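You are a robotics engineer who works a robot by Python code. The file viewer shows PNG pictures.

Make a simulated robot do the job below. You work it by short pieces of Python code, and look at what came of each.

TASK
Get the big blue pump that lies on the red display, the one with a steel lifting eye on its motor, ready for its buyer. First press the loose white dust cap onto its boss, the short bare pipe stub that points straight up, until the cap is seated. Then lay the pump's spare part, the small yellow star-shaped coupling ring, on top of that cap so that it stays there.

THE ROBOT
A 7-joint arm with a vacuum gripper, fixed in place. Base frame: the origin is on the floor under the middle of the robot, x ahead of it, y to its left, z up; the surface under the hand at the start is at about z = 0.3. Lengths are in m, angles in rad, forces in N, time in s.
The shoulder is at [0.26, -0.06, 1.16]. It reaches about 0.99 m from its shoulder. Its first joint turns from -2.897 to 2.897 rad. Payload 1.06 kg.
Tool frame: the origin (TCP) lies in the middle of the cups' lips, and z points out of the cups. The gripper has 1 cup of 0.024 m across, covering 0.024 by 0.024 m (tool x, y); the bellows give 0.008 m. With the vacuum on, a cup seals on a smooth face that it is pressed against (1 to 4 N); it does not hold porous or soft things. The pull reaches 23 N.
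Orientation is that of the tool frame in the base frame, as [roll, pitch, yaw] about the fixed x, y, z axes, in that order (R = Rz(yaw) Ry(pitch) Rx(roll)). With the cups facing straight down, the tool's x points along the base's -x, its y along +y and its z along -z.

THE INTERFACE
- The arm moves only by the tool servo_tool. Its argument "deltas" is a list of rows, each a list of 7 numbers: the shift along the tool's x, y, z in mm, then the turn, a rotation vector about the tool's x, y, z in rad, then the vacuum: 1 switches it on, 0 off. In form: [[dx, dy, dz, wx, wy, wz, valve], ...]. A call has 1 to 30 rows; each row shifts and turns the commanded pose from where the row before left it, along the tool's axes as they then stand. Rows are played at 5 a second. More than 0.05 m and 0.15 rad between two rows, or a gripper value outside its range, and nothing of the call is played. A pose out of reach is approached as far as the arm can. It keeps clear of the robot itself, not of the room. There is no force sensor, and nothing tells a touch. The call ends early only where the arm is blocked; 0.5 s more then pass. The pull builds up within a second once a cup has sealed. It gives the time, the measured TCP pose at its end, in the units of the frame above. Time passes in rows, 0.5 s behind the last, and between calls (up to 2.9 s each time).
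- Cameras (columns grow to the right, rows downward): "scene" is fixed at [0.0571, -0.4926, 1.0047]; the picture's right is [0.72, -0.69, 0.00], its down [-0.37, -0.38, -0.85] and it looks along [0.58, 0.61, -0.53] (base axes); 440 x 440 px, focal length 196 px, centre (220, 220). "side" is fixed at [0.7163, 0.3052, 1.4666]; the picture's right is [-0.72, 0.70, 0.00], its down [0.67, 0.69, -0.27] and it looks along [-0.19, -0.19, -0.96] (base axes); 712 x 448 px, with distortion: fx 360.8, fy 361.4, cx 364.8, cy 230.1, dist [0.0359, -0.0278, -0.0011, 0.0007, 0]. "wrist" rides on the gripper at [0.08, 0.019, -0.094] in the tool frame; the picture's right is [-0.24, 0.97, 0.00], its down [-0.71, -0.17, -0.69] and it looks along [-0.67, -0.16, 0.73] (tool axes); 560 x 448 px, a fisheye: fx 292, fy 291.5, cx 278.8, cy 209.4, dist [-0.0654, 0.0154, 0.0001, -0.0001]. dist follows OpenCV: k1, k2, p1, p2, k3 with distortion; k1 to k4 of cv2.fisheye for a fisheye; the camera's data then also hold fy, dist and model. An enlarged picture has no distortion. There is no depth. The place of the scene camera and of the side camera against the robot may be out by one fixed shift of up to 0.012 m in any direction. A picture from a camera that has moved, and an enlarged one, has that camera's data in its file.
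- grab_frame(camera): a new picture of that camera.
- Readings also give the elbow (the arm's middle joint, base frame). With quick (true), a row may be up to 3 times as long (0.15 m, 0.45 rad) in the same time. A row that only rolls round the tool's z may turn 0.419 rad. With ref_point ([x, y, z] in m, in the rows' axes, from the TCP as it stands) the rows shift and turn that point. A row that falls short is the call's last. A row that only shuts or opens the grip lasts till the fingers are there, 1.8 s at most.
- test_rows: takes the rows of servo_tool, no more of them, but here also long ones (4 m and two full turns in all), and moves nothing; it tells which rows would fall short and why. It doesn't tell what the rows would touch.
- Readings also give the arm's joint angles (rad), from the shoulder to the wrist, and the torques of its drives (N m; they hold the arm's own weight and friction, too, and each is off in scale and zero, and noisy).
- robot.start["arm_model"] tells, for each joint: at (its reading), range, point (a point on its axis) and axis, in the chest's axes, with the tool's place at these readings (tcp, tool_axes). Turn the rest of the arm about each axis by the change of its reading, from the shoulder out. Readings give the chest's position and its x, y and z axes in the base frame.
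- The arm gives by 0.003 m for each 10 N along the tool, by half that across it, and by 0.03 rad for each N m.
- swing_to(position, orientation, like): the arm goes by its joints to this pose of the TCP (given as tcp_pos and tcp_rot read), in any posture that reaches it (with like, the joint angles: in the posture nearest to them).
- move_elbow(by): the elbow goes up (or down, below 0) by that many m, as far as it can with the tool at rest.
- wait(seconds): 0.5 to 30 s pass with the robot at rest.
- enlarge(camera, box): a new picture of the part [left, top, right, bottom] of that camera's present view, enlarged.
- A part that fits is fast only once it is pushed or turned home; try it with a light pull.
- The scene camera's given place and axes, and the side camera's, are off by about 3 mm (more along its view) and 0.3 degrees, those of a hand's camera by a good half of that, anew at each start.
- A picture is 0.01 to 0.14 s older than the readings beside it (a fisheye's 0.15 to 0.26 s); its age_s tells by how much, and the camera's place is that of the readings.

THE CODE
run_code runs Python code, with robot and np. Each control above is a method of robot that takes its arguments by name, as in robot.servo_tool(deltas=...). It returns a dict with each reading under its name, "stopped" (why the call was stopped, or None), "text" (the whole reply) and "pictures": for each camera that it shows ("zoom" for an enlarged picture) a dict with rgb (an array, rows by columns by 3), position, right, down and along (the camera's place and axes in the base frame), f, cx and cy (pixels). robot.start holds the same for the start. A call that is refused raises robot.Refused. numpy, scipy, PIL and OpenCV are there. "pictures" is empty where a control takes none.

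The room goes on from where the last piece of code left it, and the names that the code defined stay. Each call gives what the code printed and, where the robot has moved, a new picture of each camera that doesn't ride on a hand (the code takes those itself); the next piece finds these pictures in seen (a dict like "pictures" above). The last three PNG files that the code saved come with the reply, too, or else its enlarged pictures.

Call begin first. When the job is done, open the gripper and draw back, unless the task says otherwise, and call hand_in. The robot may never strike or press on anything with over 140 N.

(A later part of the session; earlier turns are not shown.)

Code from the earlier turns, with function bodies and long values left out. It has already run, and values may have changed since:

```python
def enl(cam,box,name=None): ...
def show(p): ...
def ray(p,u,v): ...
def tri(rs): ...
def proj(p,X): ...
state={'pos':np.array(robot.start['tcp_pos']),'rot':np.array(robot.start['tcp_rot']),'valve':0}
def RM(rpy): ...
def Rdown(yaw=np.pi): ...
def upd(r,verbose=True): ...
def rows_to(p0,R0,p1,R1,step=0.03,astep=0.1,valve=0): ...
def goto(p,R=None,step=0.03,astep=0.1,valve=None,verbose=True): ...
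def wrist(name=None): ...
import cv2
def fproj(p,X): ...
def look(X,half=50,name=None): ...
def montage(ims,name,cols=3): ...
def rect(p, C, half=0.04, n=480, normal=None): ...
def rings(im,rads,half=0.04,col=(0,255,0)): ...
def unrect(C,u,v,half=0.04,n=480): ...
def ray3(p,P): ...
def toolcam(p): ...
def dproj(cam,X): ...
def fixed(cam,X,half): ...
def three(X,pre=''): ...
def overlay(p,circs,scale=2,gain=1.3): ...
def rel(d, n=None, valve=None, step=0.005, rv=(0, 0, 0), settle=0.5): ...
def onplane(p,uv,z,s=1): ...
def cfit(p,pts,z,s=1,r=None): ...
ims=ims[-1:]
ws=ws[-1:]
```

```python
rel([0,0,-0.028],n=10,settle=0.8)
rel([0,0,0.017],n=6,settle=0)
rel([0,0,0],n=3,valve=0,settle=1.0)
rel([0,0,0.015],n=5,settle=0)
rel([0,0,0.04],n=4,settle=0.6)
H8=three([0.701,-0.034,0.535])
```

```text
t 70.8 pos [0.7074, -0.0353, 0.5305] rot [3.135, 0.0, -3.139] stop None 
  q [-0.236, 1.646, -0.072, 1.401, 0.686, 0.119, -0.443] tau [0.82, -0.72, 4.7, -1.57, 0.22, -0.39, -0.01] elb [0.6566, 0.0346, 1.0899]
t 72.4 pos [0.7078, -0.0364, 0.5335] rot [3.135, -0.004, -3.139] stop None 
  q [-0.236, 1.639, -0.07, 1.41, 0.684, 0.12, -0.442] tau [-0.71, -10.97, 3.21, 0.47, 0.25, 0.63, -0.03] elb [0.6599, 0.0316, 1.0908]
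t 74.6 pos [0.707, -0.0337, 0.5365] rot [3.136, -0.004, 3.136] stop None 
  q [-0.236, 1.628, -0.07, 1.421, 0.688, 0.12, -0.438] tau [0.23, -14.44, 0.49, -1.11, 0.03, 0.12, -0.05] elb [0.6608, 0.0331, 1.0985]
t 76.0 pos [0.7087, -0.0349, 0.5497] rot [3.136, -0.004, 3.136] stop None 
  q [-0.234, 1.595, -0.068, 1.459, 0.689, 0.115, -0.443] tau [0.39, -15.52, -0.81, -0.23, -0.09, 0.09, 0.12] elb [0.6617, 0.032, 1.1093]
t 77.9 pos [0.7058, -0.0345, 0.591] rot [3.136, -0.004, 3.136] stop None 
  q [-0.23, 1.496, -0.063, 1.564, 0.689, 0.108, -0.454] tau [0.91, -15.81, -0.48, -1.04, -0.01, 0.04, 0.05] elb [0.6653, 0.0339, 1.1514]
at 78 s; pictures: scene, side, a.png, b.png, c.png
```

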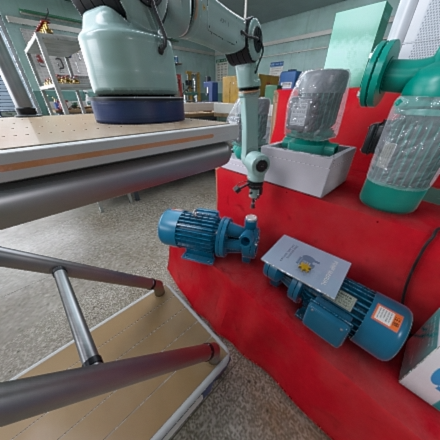

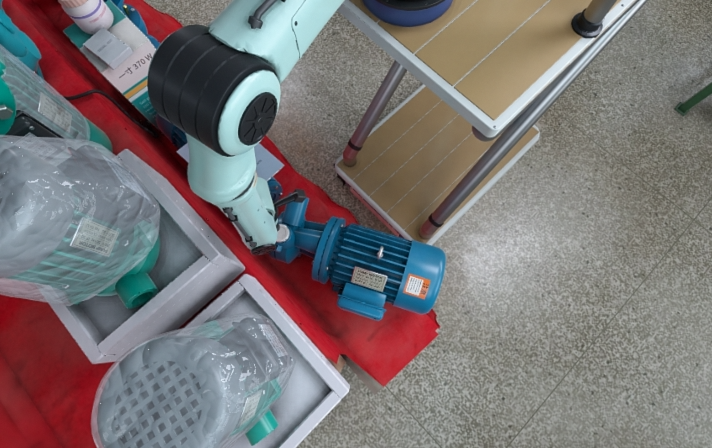

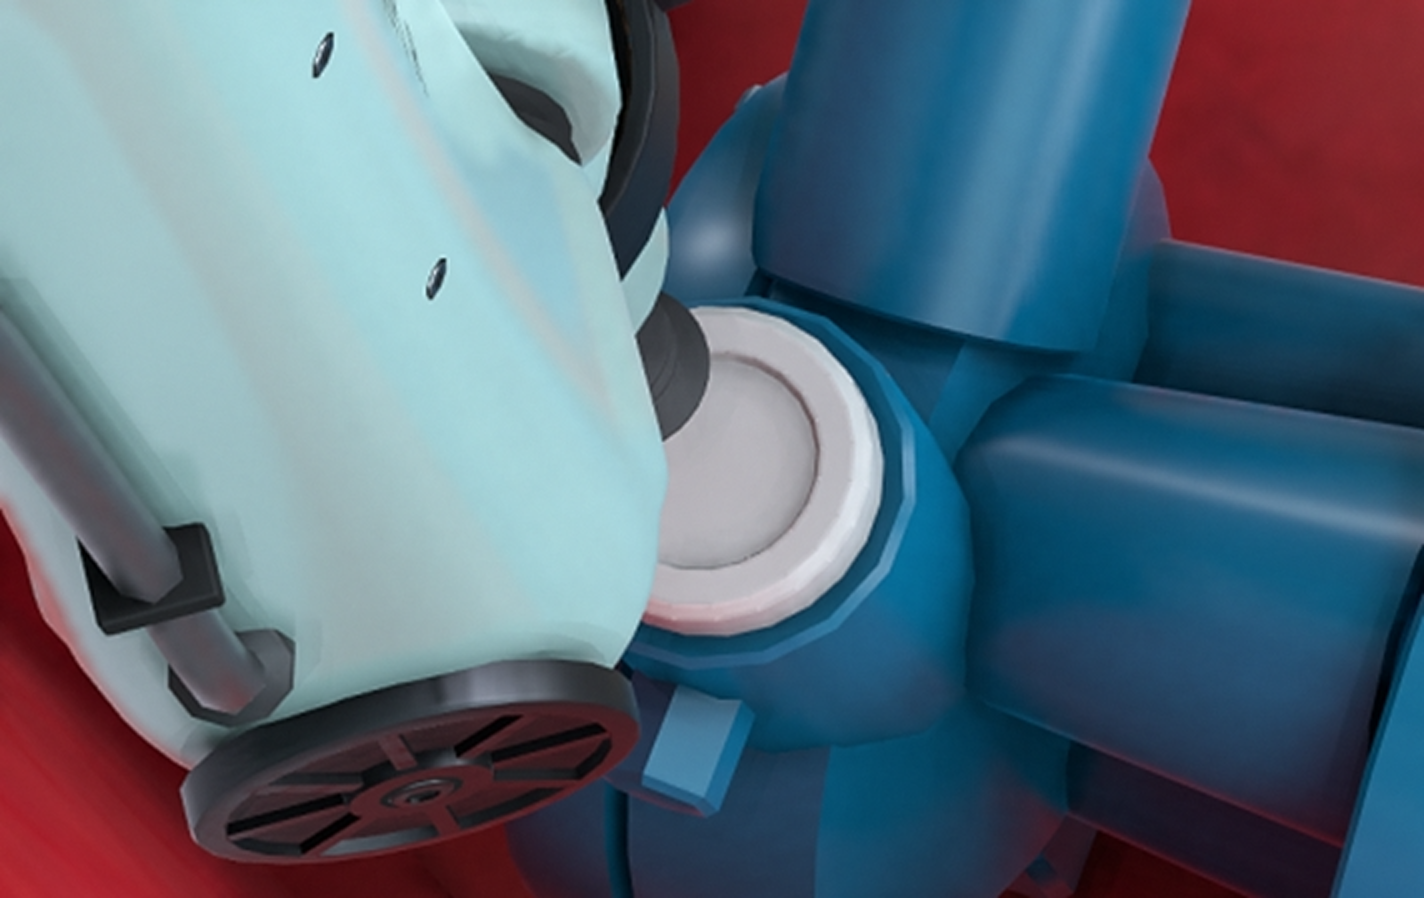

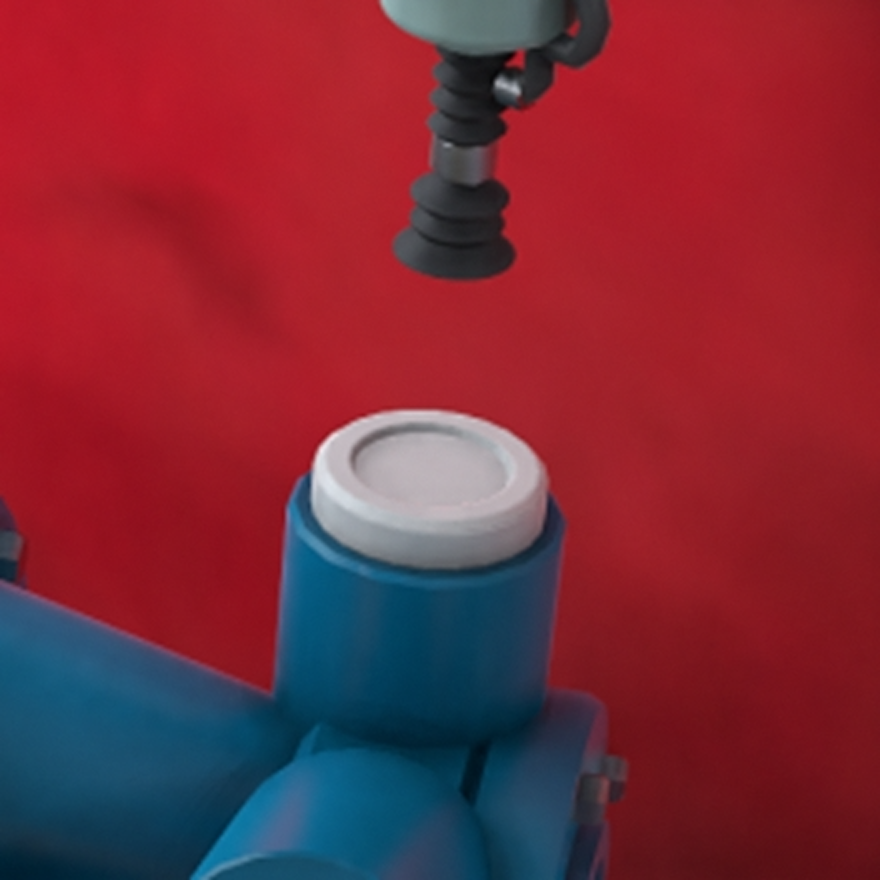

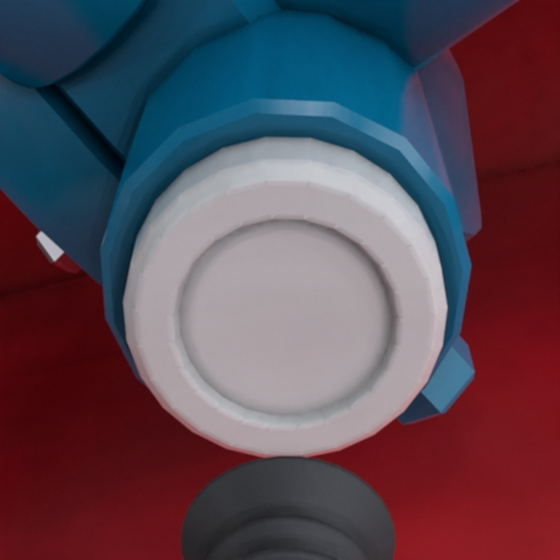

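```python
def starc(p,lo=True):
    im=p['rgb'].astype(int); m=((im[...,0]-im[...,2]>55)&(im[...,1]-im[...,2]>40)&(im[...,1]>0.55*im[...,0])).astype(np.uint8)
    n,l,s,c=cv2.connectedComponentsWithStats(m); i=1+np.argmax(s[1:,4]); return c[i],(l==i)
a=fixed('side',[0.62,-0.34,0.5],25); b=fixed('scene',[0.62,-0.34,0.5],20)
cb,_=starc(b); st0=onplane(b,cb,0.497); print(st0)
tgt=np.array([0.635,-0.335,0.59]); rel(tgt-state['pos'],step=0.03,settle=0.3)
tgt=np.array([0.635,-0.335,0.56]); rel(tgt-state['pos'],step=0.015,settle=0.6)
H9=three(st0+[0.004,0,0.003])
```

```text
[ 0.6163 -0.3385  0.497 ]
Traceback (most recent call last):
  File "code30", line 7, in <module>
    tgt=np.array([0.635,-0.335,0.59]); rel(tgt-state['pos'],step=0.03,settle=0.3)
                                       ~~~^^^^^^^^^^^^^^^^^^^^^^^^^^^^^^^^^^^^^^^
  File "code18", line 17, in rel
    if settle and not r['stopped']: r=robot.wait(seconds=settle)
                                      ~~~~~~~~~~^^^^^^^^^^^^^^^^
Refused: 0.3 is not a number from 0.5 to 30
at 81 s; pictures: scene, side, 204_zoom.png, 205_zoom.png
```

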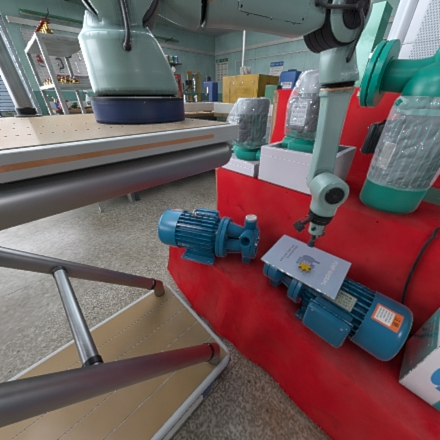

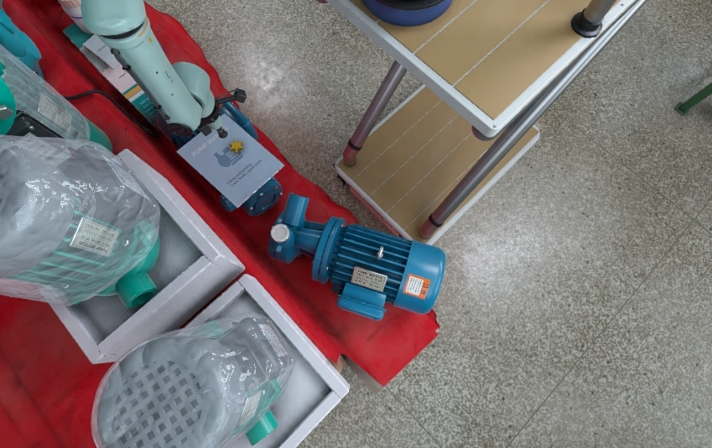

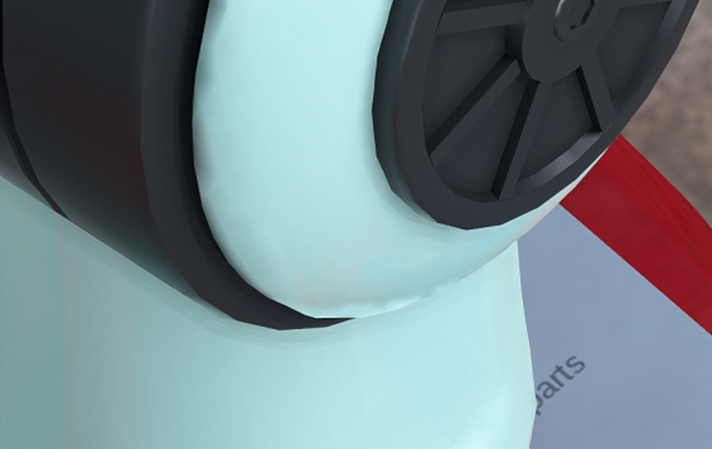

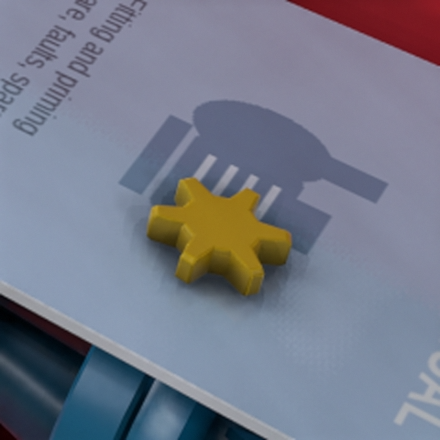

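```python
upd(robot.wait(seconds=0.5))
tgt=np.array([0.630,-0.339,0.55]); rel(tgt-state['pos'],step=0.015,settle=0.6)
H9=three(st0+[0.004,0,0.003])
```

```text
t 81.6 pos [0.6371, -0.3341, 0.5905] rot [3.136, -0.004, 3.136] stop None 
  q [0.469, 1.496, -0.024, 1.571, 0.33, 0.086, -0.794] tau [1.29, -16.27, -0.23, -0.43, -0.02, -0.05, -0.04] elb [0.6294, -0.2486, 1.1527]
t 83.2 pos [0.6305, -0.3391, 0.5505] rot [3.136, -0.004, 3.135] stop None 
  q [0.489, 1.59, -0.021, 1.478, 0.307, 0.082, -0.787] tau [1.12, -16.25, -0.4, -1.37, -0.09, -0.02, -0.02] elb [0.6205, -0.2556, 1.1113]
at 83 s; pictures: scene, side, a.png, b.png, c.png
```

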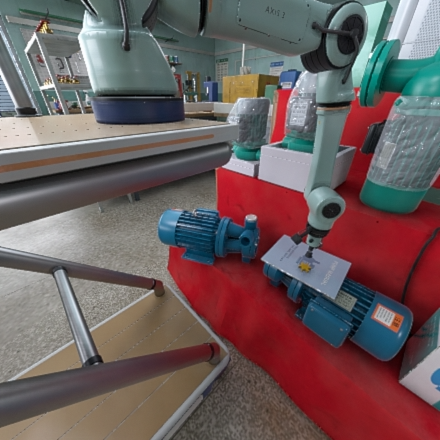

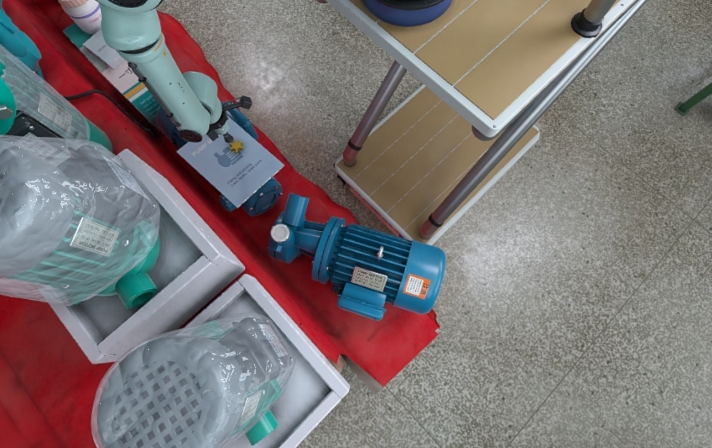

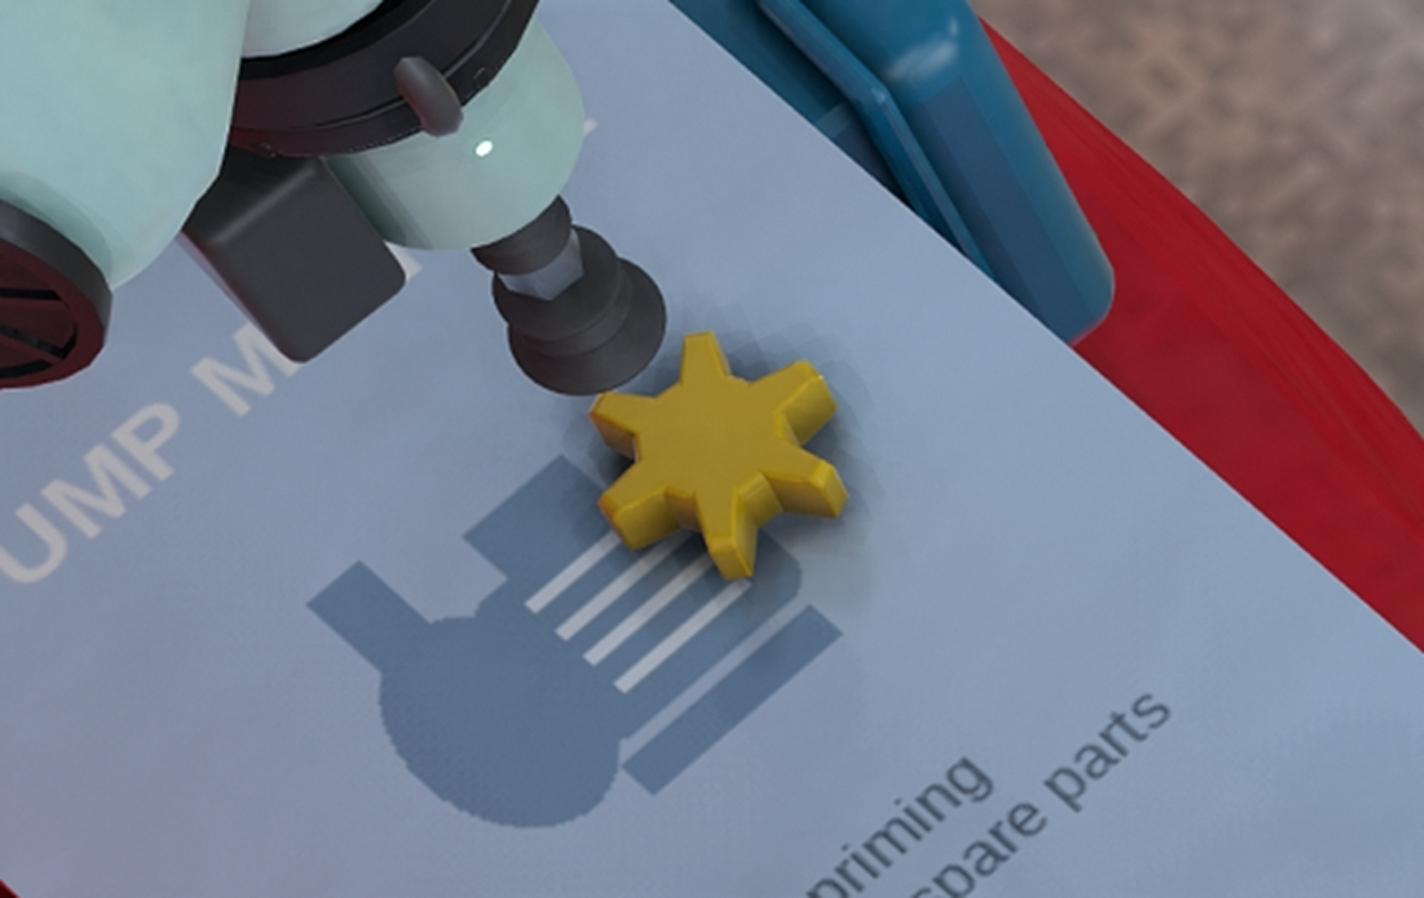

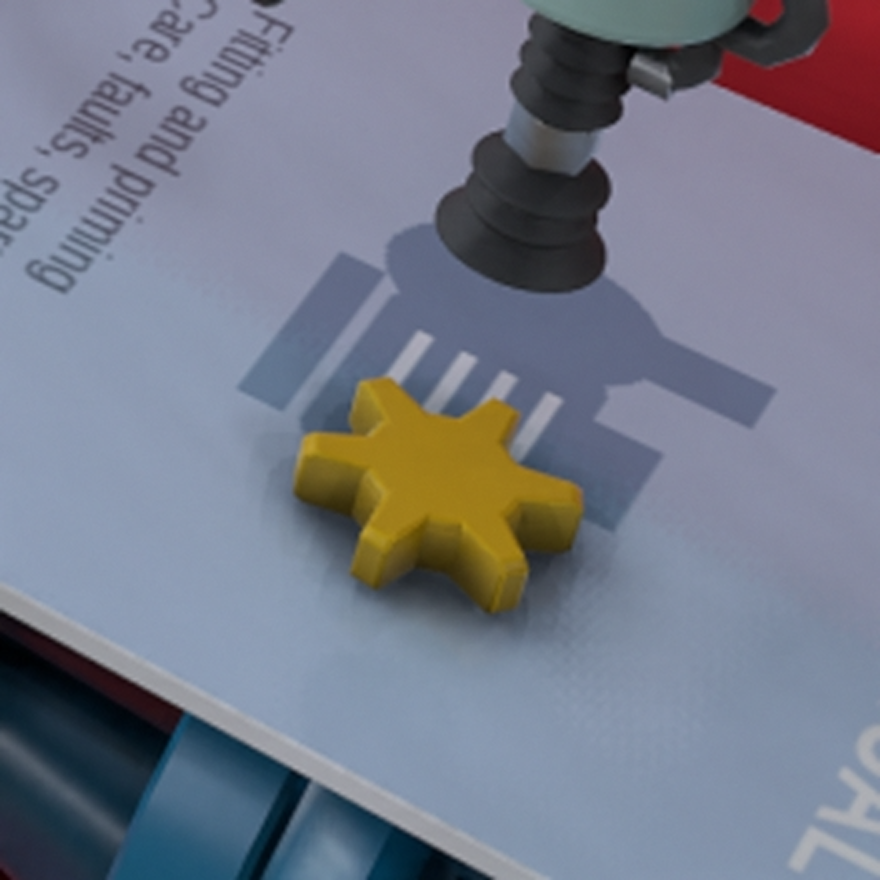

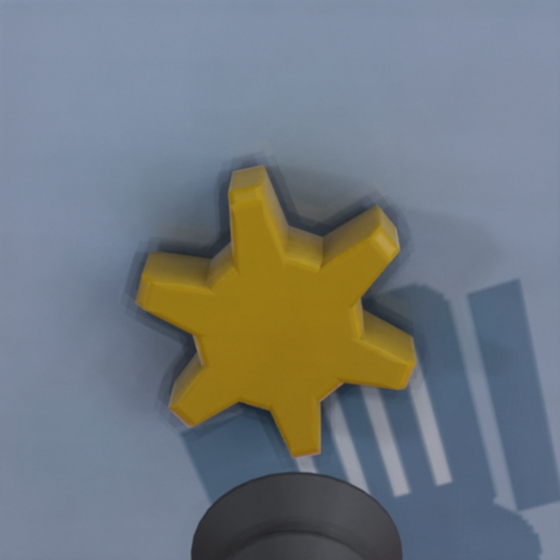

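```python
a,b,c=H9
def t2(a,b,pa,pb): return tri([ray(a,pa[0]/2-.25,pa[1]/2-.25),ray(b,pb[0]/2-.25,pb[1]/2-.25)])
st,e=t2(a,b,(709.5,436.2),(441.8,468.3)); print(st,e)
cu,e=t2(a,b,(587,323),(521,236)); print(cu,e)
d=st-cu; print(d, state['pos']+d)
wc=np.mean([(245,205),(388,246),(407,376),(305,455),(180,416),(145,294)],0)
print(onplane(c,wc,(state['pos']+d)[2]-0.005))
rel([d[0],d[1],d[2]+0.020],step=0.01,settle=0.5)
rel([0,0,-0.015],step=0.005,settle=0.6)
H10=three(st)
```

```text
[ 0.6194 -0.3397  0.5009] [np.float64(0.002655668194444731), np.float64(0.002655668194444712)]
[ 0.6254 -0.3387  0.5459] [np.float64(0.0025214021263434113), np.float64(0.002521402126343449)]
[-0.006  -0.0011 -0.0449] [ 0.6245 -0.3402  0.5056]
[ 0.6227 -0.3402  0.5006]
t 84.7 pos [0.6245, -0.341, 0.525] rot [3.136, -0.004, 3.135] stop None 
  q [0.499, 1.651, -0.019, 1.421, 0.293, 0.079, -0.782] tau [0.29, -15.55, -0.58, -1.73, 0.0, 0.12, -0.01] elb [0.6185, -0.2589, 1.0887]
t 86.2 pos [0.6241, -0.3416, 0.5108] rot [3.136, -0.004, 3.135] stop None 
  q [0.499, 1.689, -0.021, 1.375, 0.284, 0.086, -0.773] tau [1.2, -15.06, 0.32, -1.21, -0.15, 0.02, 0.02] elb [0.6175, -0.2535, 1.0714]
at 86 s; pictures: scene, side, a.png, b.png, c.png
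```

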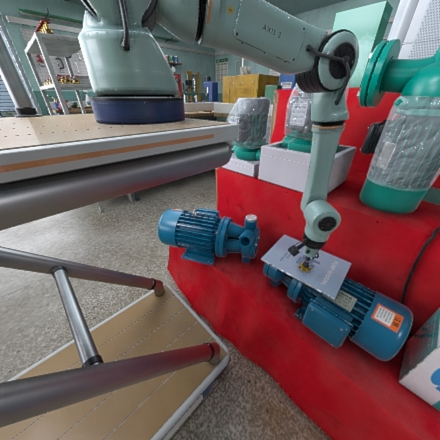

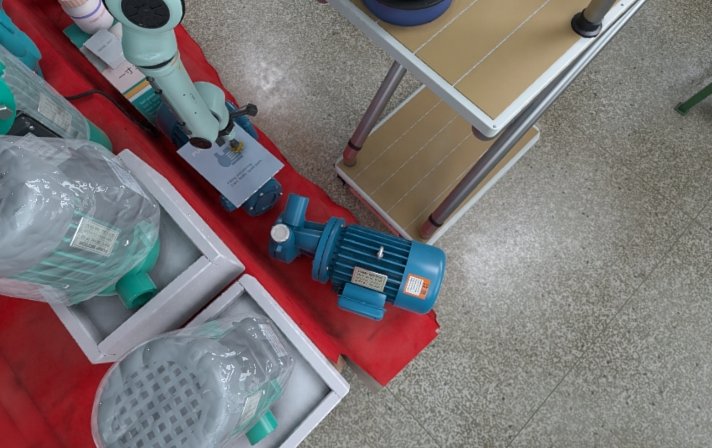

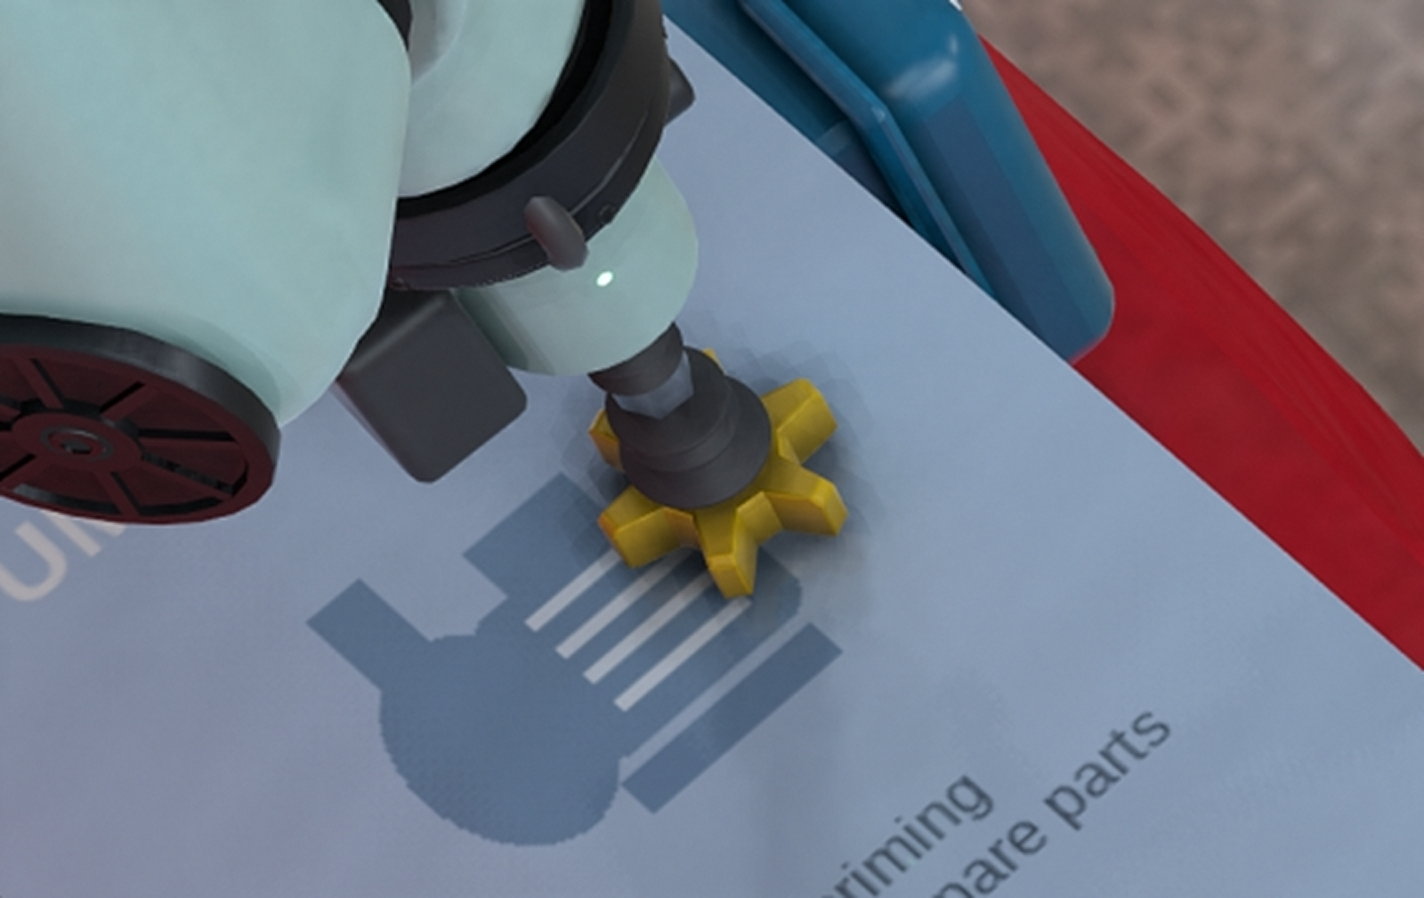

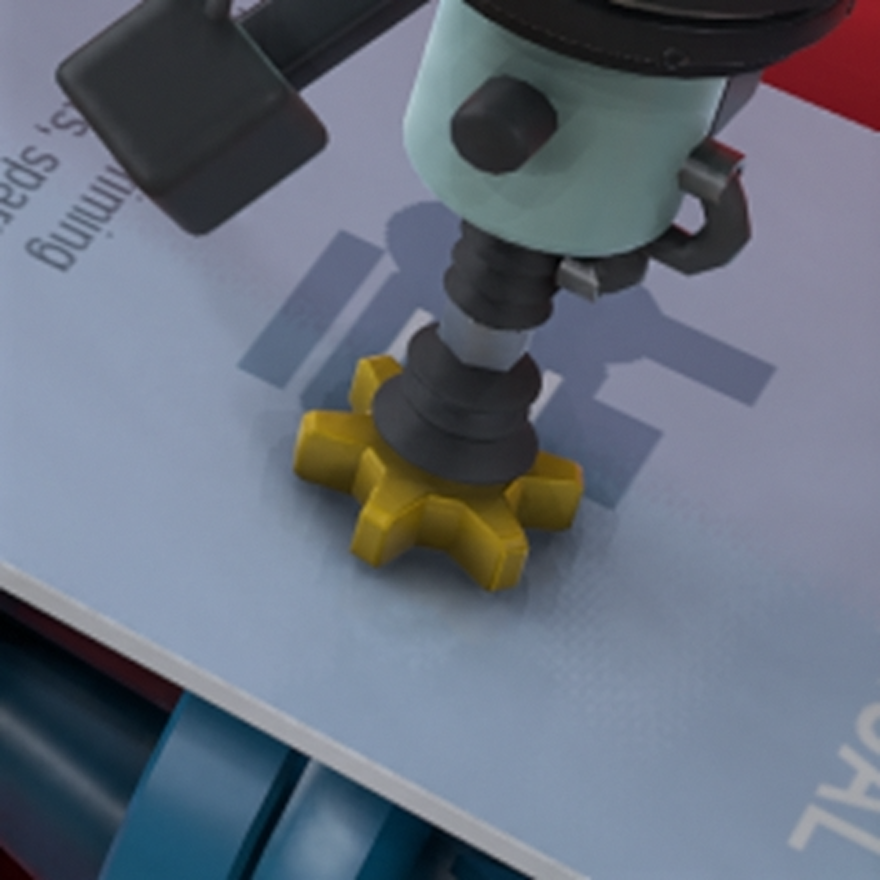

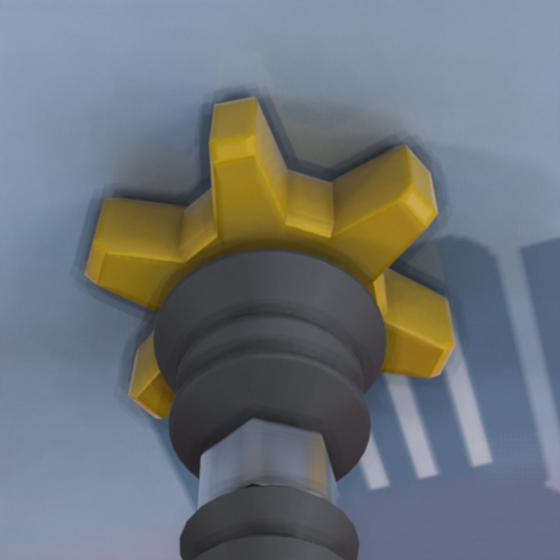

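```python
a,b,c=H10
st2,e=t2(a,b,(709,454.5),(441.8,446.3)); cu,e=t2(a,b,(695.5,438),(455.5,429)); d=st2-cu; print(d)
rel([d[0],d[1],0],n=1,settle=0.5)
rel([0,0,d[2]-0.004],n=5,valve=1,settle=1.0)
H11=three(st)
```

```text
[-0.0002  0.001  -0.0044]
t 87.1 pos [0.6243, -0.3404, 0.5099] rot [3.136, -0.004, 3.135] stop None 
  q [0.497, 1.689, -0.021, 1.375, 0.286, 0.086, -0.771] tau [1.16, -15.49, -0.54, -1.44, -0.03, 0.07, 0.01] elb [0.6165, -0.257, 1.0709]
t 89.4 pos [0.6233, -0.3412, 0.5031] rot [3.141, 0.006, 3.135] stop None 
  q [0.503, 1.703, -0.016, 1.365, 0.283, 0.072, -0.775] tau [-1.13, -6.98, 2.27, -1.29, 0.01, -0.41, -0.06] elb [0.6144, -0.258, 1.0655]
at 89 s; pictures: scene, side, a.png, b.png, c.png
```

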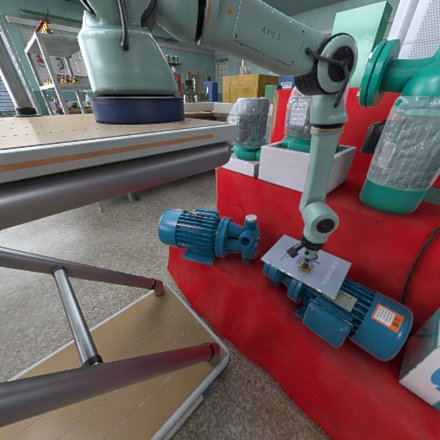

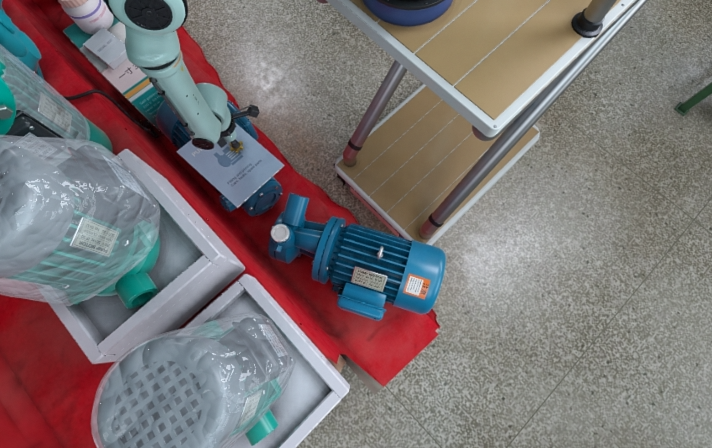

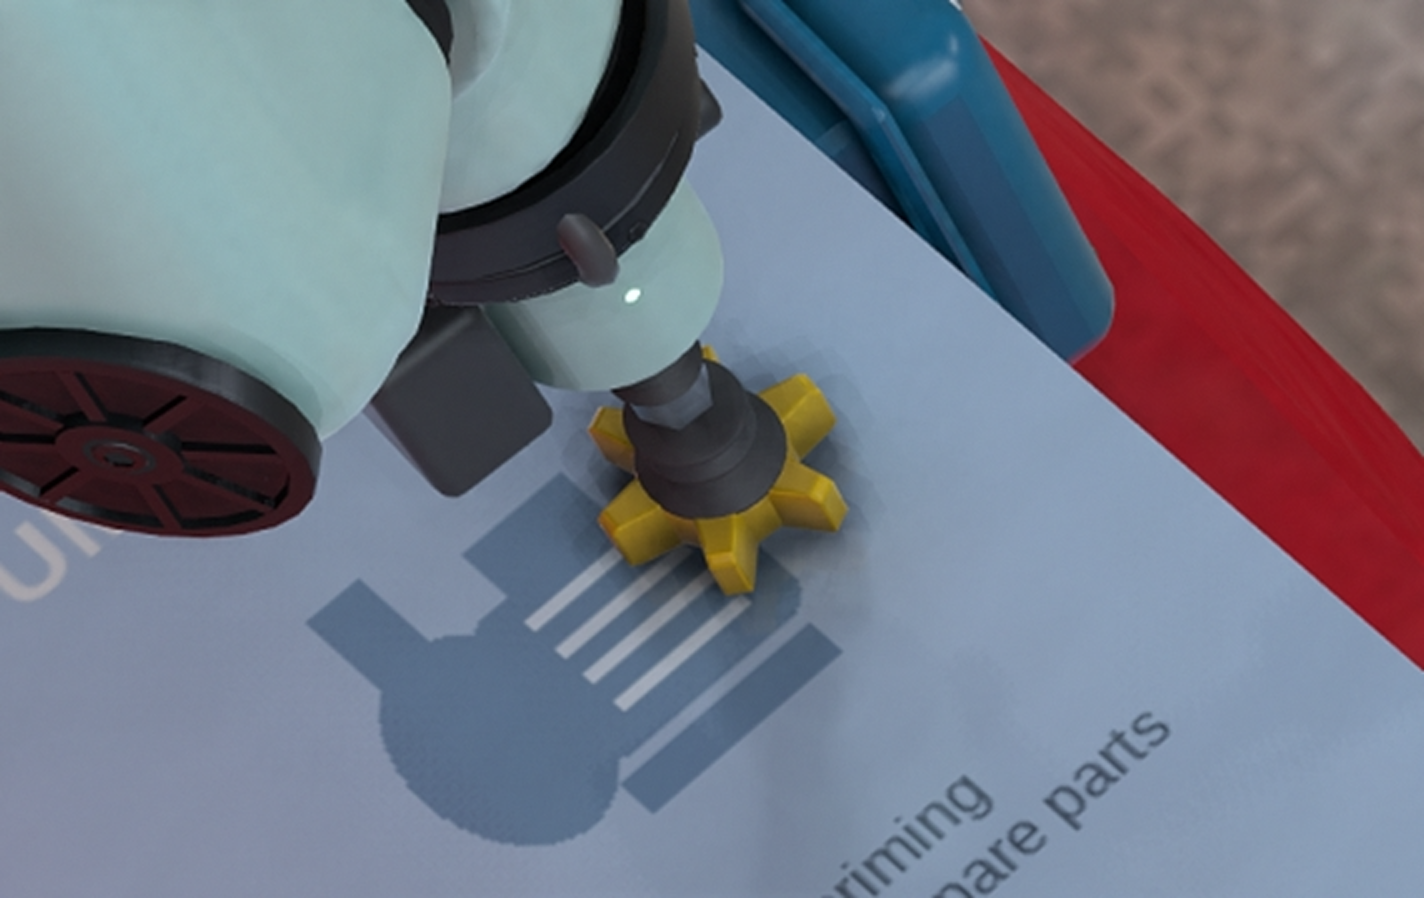

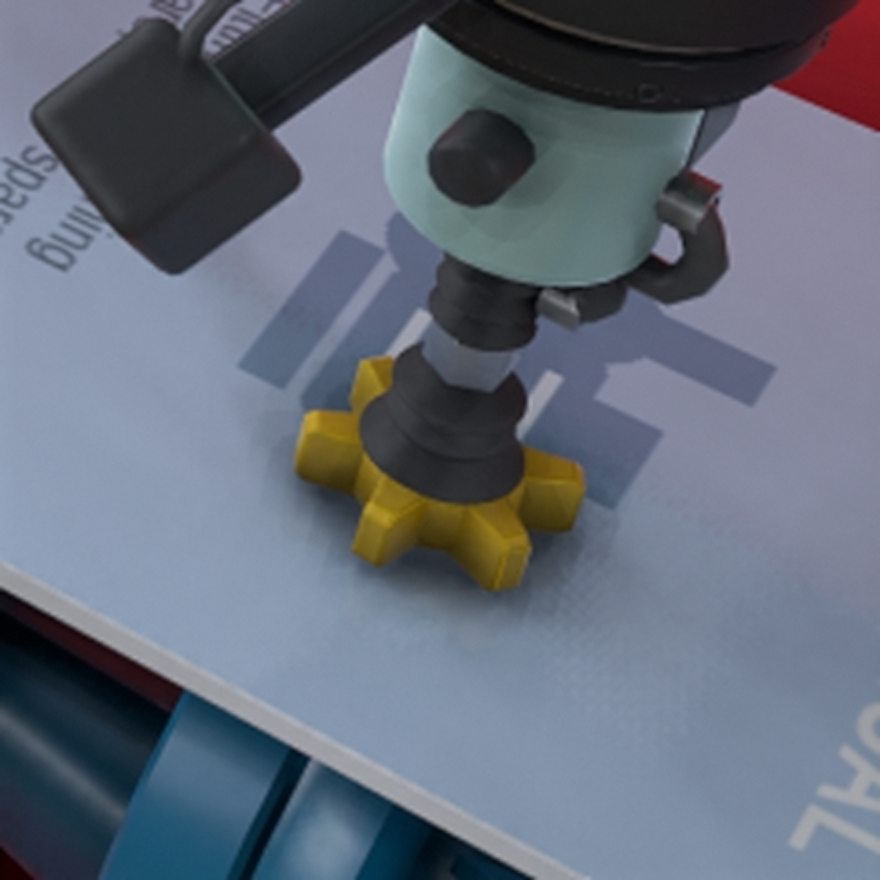

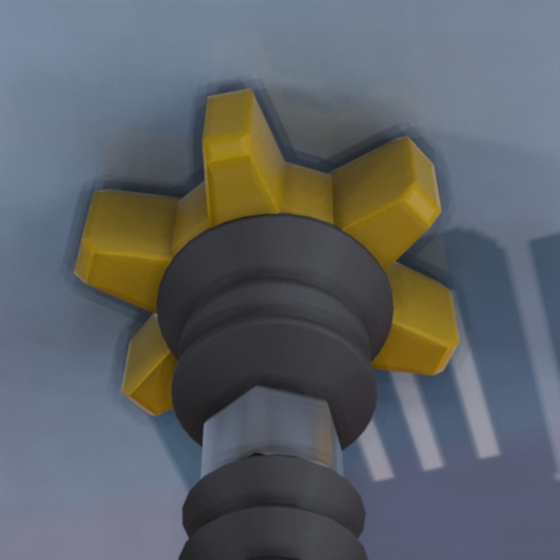

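```python
rel([0,0,0.010],n=5,settle=0)
rel([0,0,0.015],n=4,settle=0.6)
H12=three(st+[0,0,0.02])
```

```text
t 90.8 pos [0.6238, -0.3398, 0.512] rot [-3.14, 0.002, 3.135] stop None 
  q [0.497, 1.686, -0.019, 1.386, 0.286, 0.07, -0.771] tau [0.36, -8.48, 1.18, 0.2, 0.05, 0.01, 0.09] elb [0.6204, -0.2563, 1.0731]
t 92.5 pos [0.6247, -0.341, 0.526] rot [-3.14, 0.002, 3.135] stop None 
  q [0.499, 1.648, -0.017, 1.429, 0.288, 0.065, -0.778] tau [0.37, -9.09, 1.98, -0.11, 0.04, 0.01, -0.03] elb [0.6189, -0.2583, 1.0909]
at 92 s; pictures: scene, side, a.png, b.png, c.png
```

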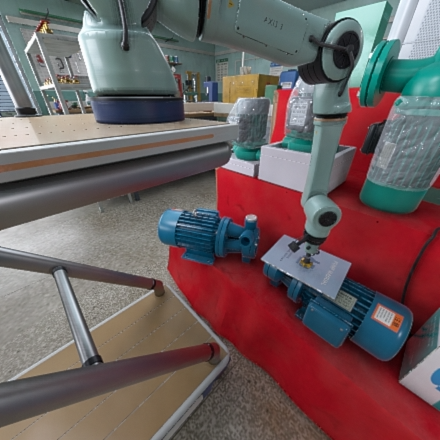

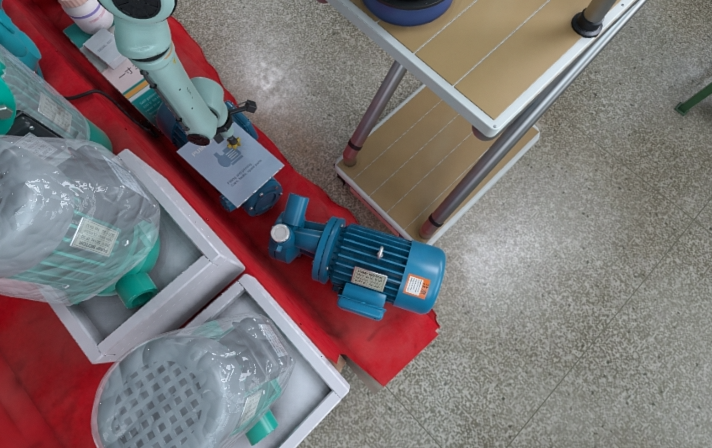

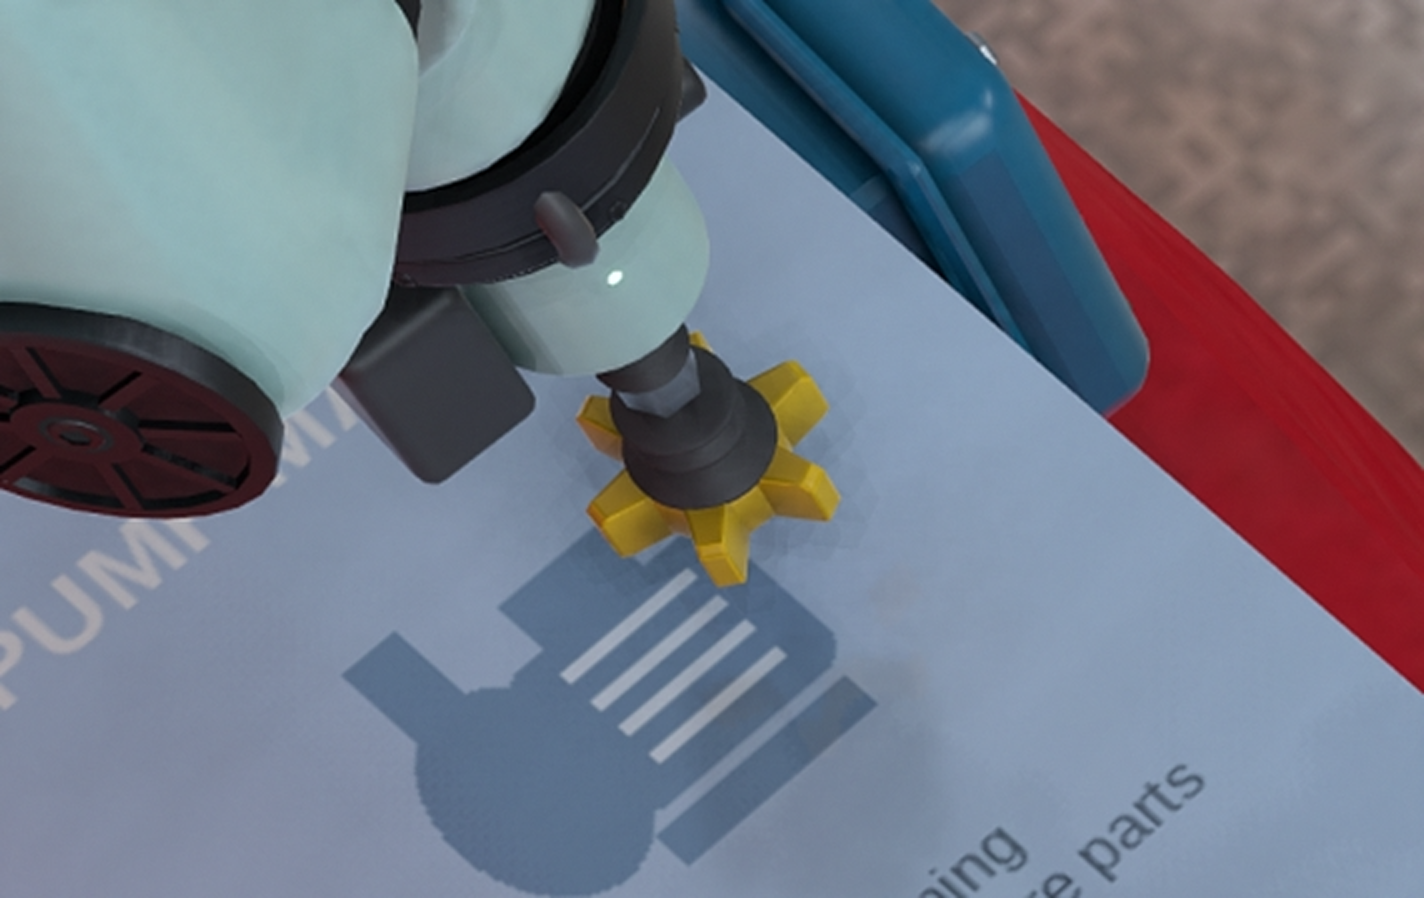

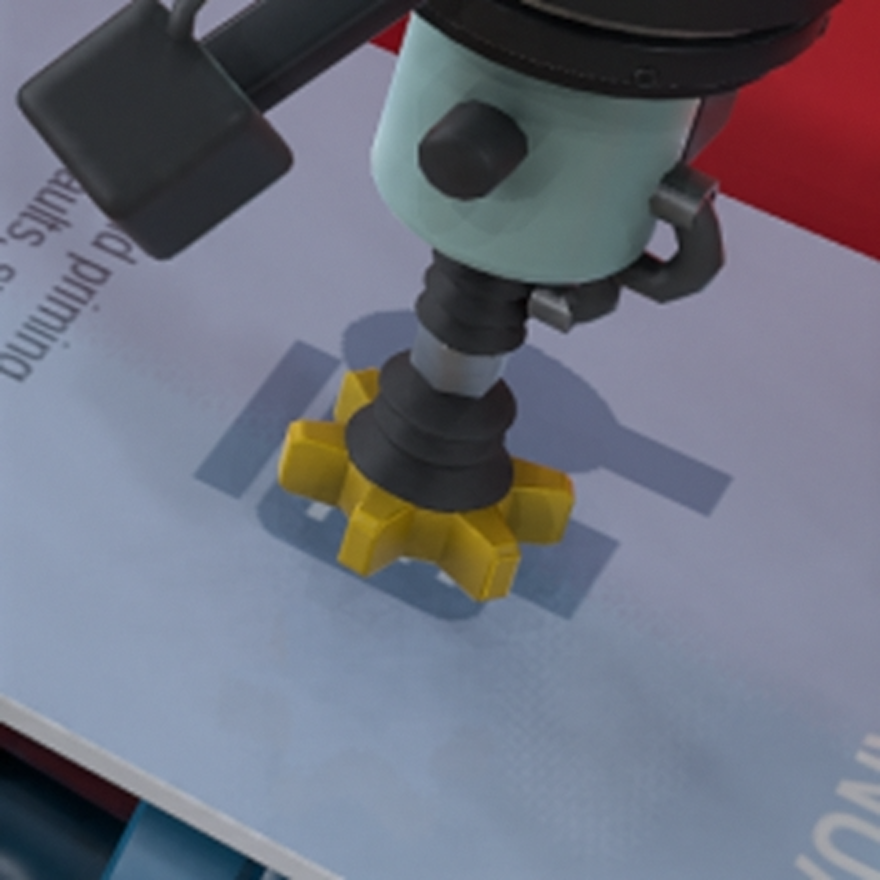

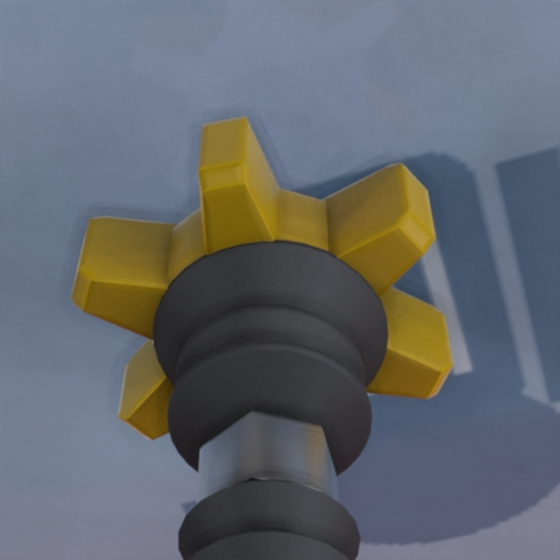

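```python
rel([0,0,0.065],step=0.015,settle=0.5)
tgt=np.array([0.7075,-0.0343,0.59]); rel(tgt-state['pos'],step=0.02,settle=0.5)
tgt=np.array([0.7075,-0.0343,0.557]); rel(tgt-state['pos'],step=0.007,settle=0.6)
H13=three([0.701,-0.034,0.54])
```

```text
t 94.4 pos [0.6237, -0.3399, 0.5922] rot [-3.14, 0.002, 3.135] stop None 
  q [0.501, 1.487, -0.014, 1.606, 0.298, 0.049, -0.792] tau [0.66, -9.15, 1.64, -0.34, 0.03, -0.01, 0.02] elb [0.6222, -0.2603, 1.1558]
t 99.3 pos [0.7073, -0.0358, 0.5899] rot [-3.14, 0.002, 3.135] stop None 
  q [-0.222, 1.496, -0.044, 1.58, 0.6, 0.077, -0.374] tau [0.78, -9.19, 1.38, -0.3, 0.03, -0.06, 0.0] elb [0.6647, 0.0292, 1.1521]
t 101.5 pos [0.707, -0.0353, 0.5559] rot [-3.14, 0.002, 3.135] stop None 
  q [-0.225, 1.576, -0.045, 1.496, 0.59, 0.08, -0.354] tau [1.5, -9.81, 0.97, -0.92, 0.13, 0.07, 0.01] elb [0.6616, 0.0317, 1.1165]
at 102 s; pictures: scene, side, a.png, b.png, c.png
```

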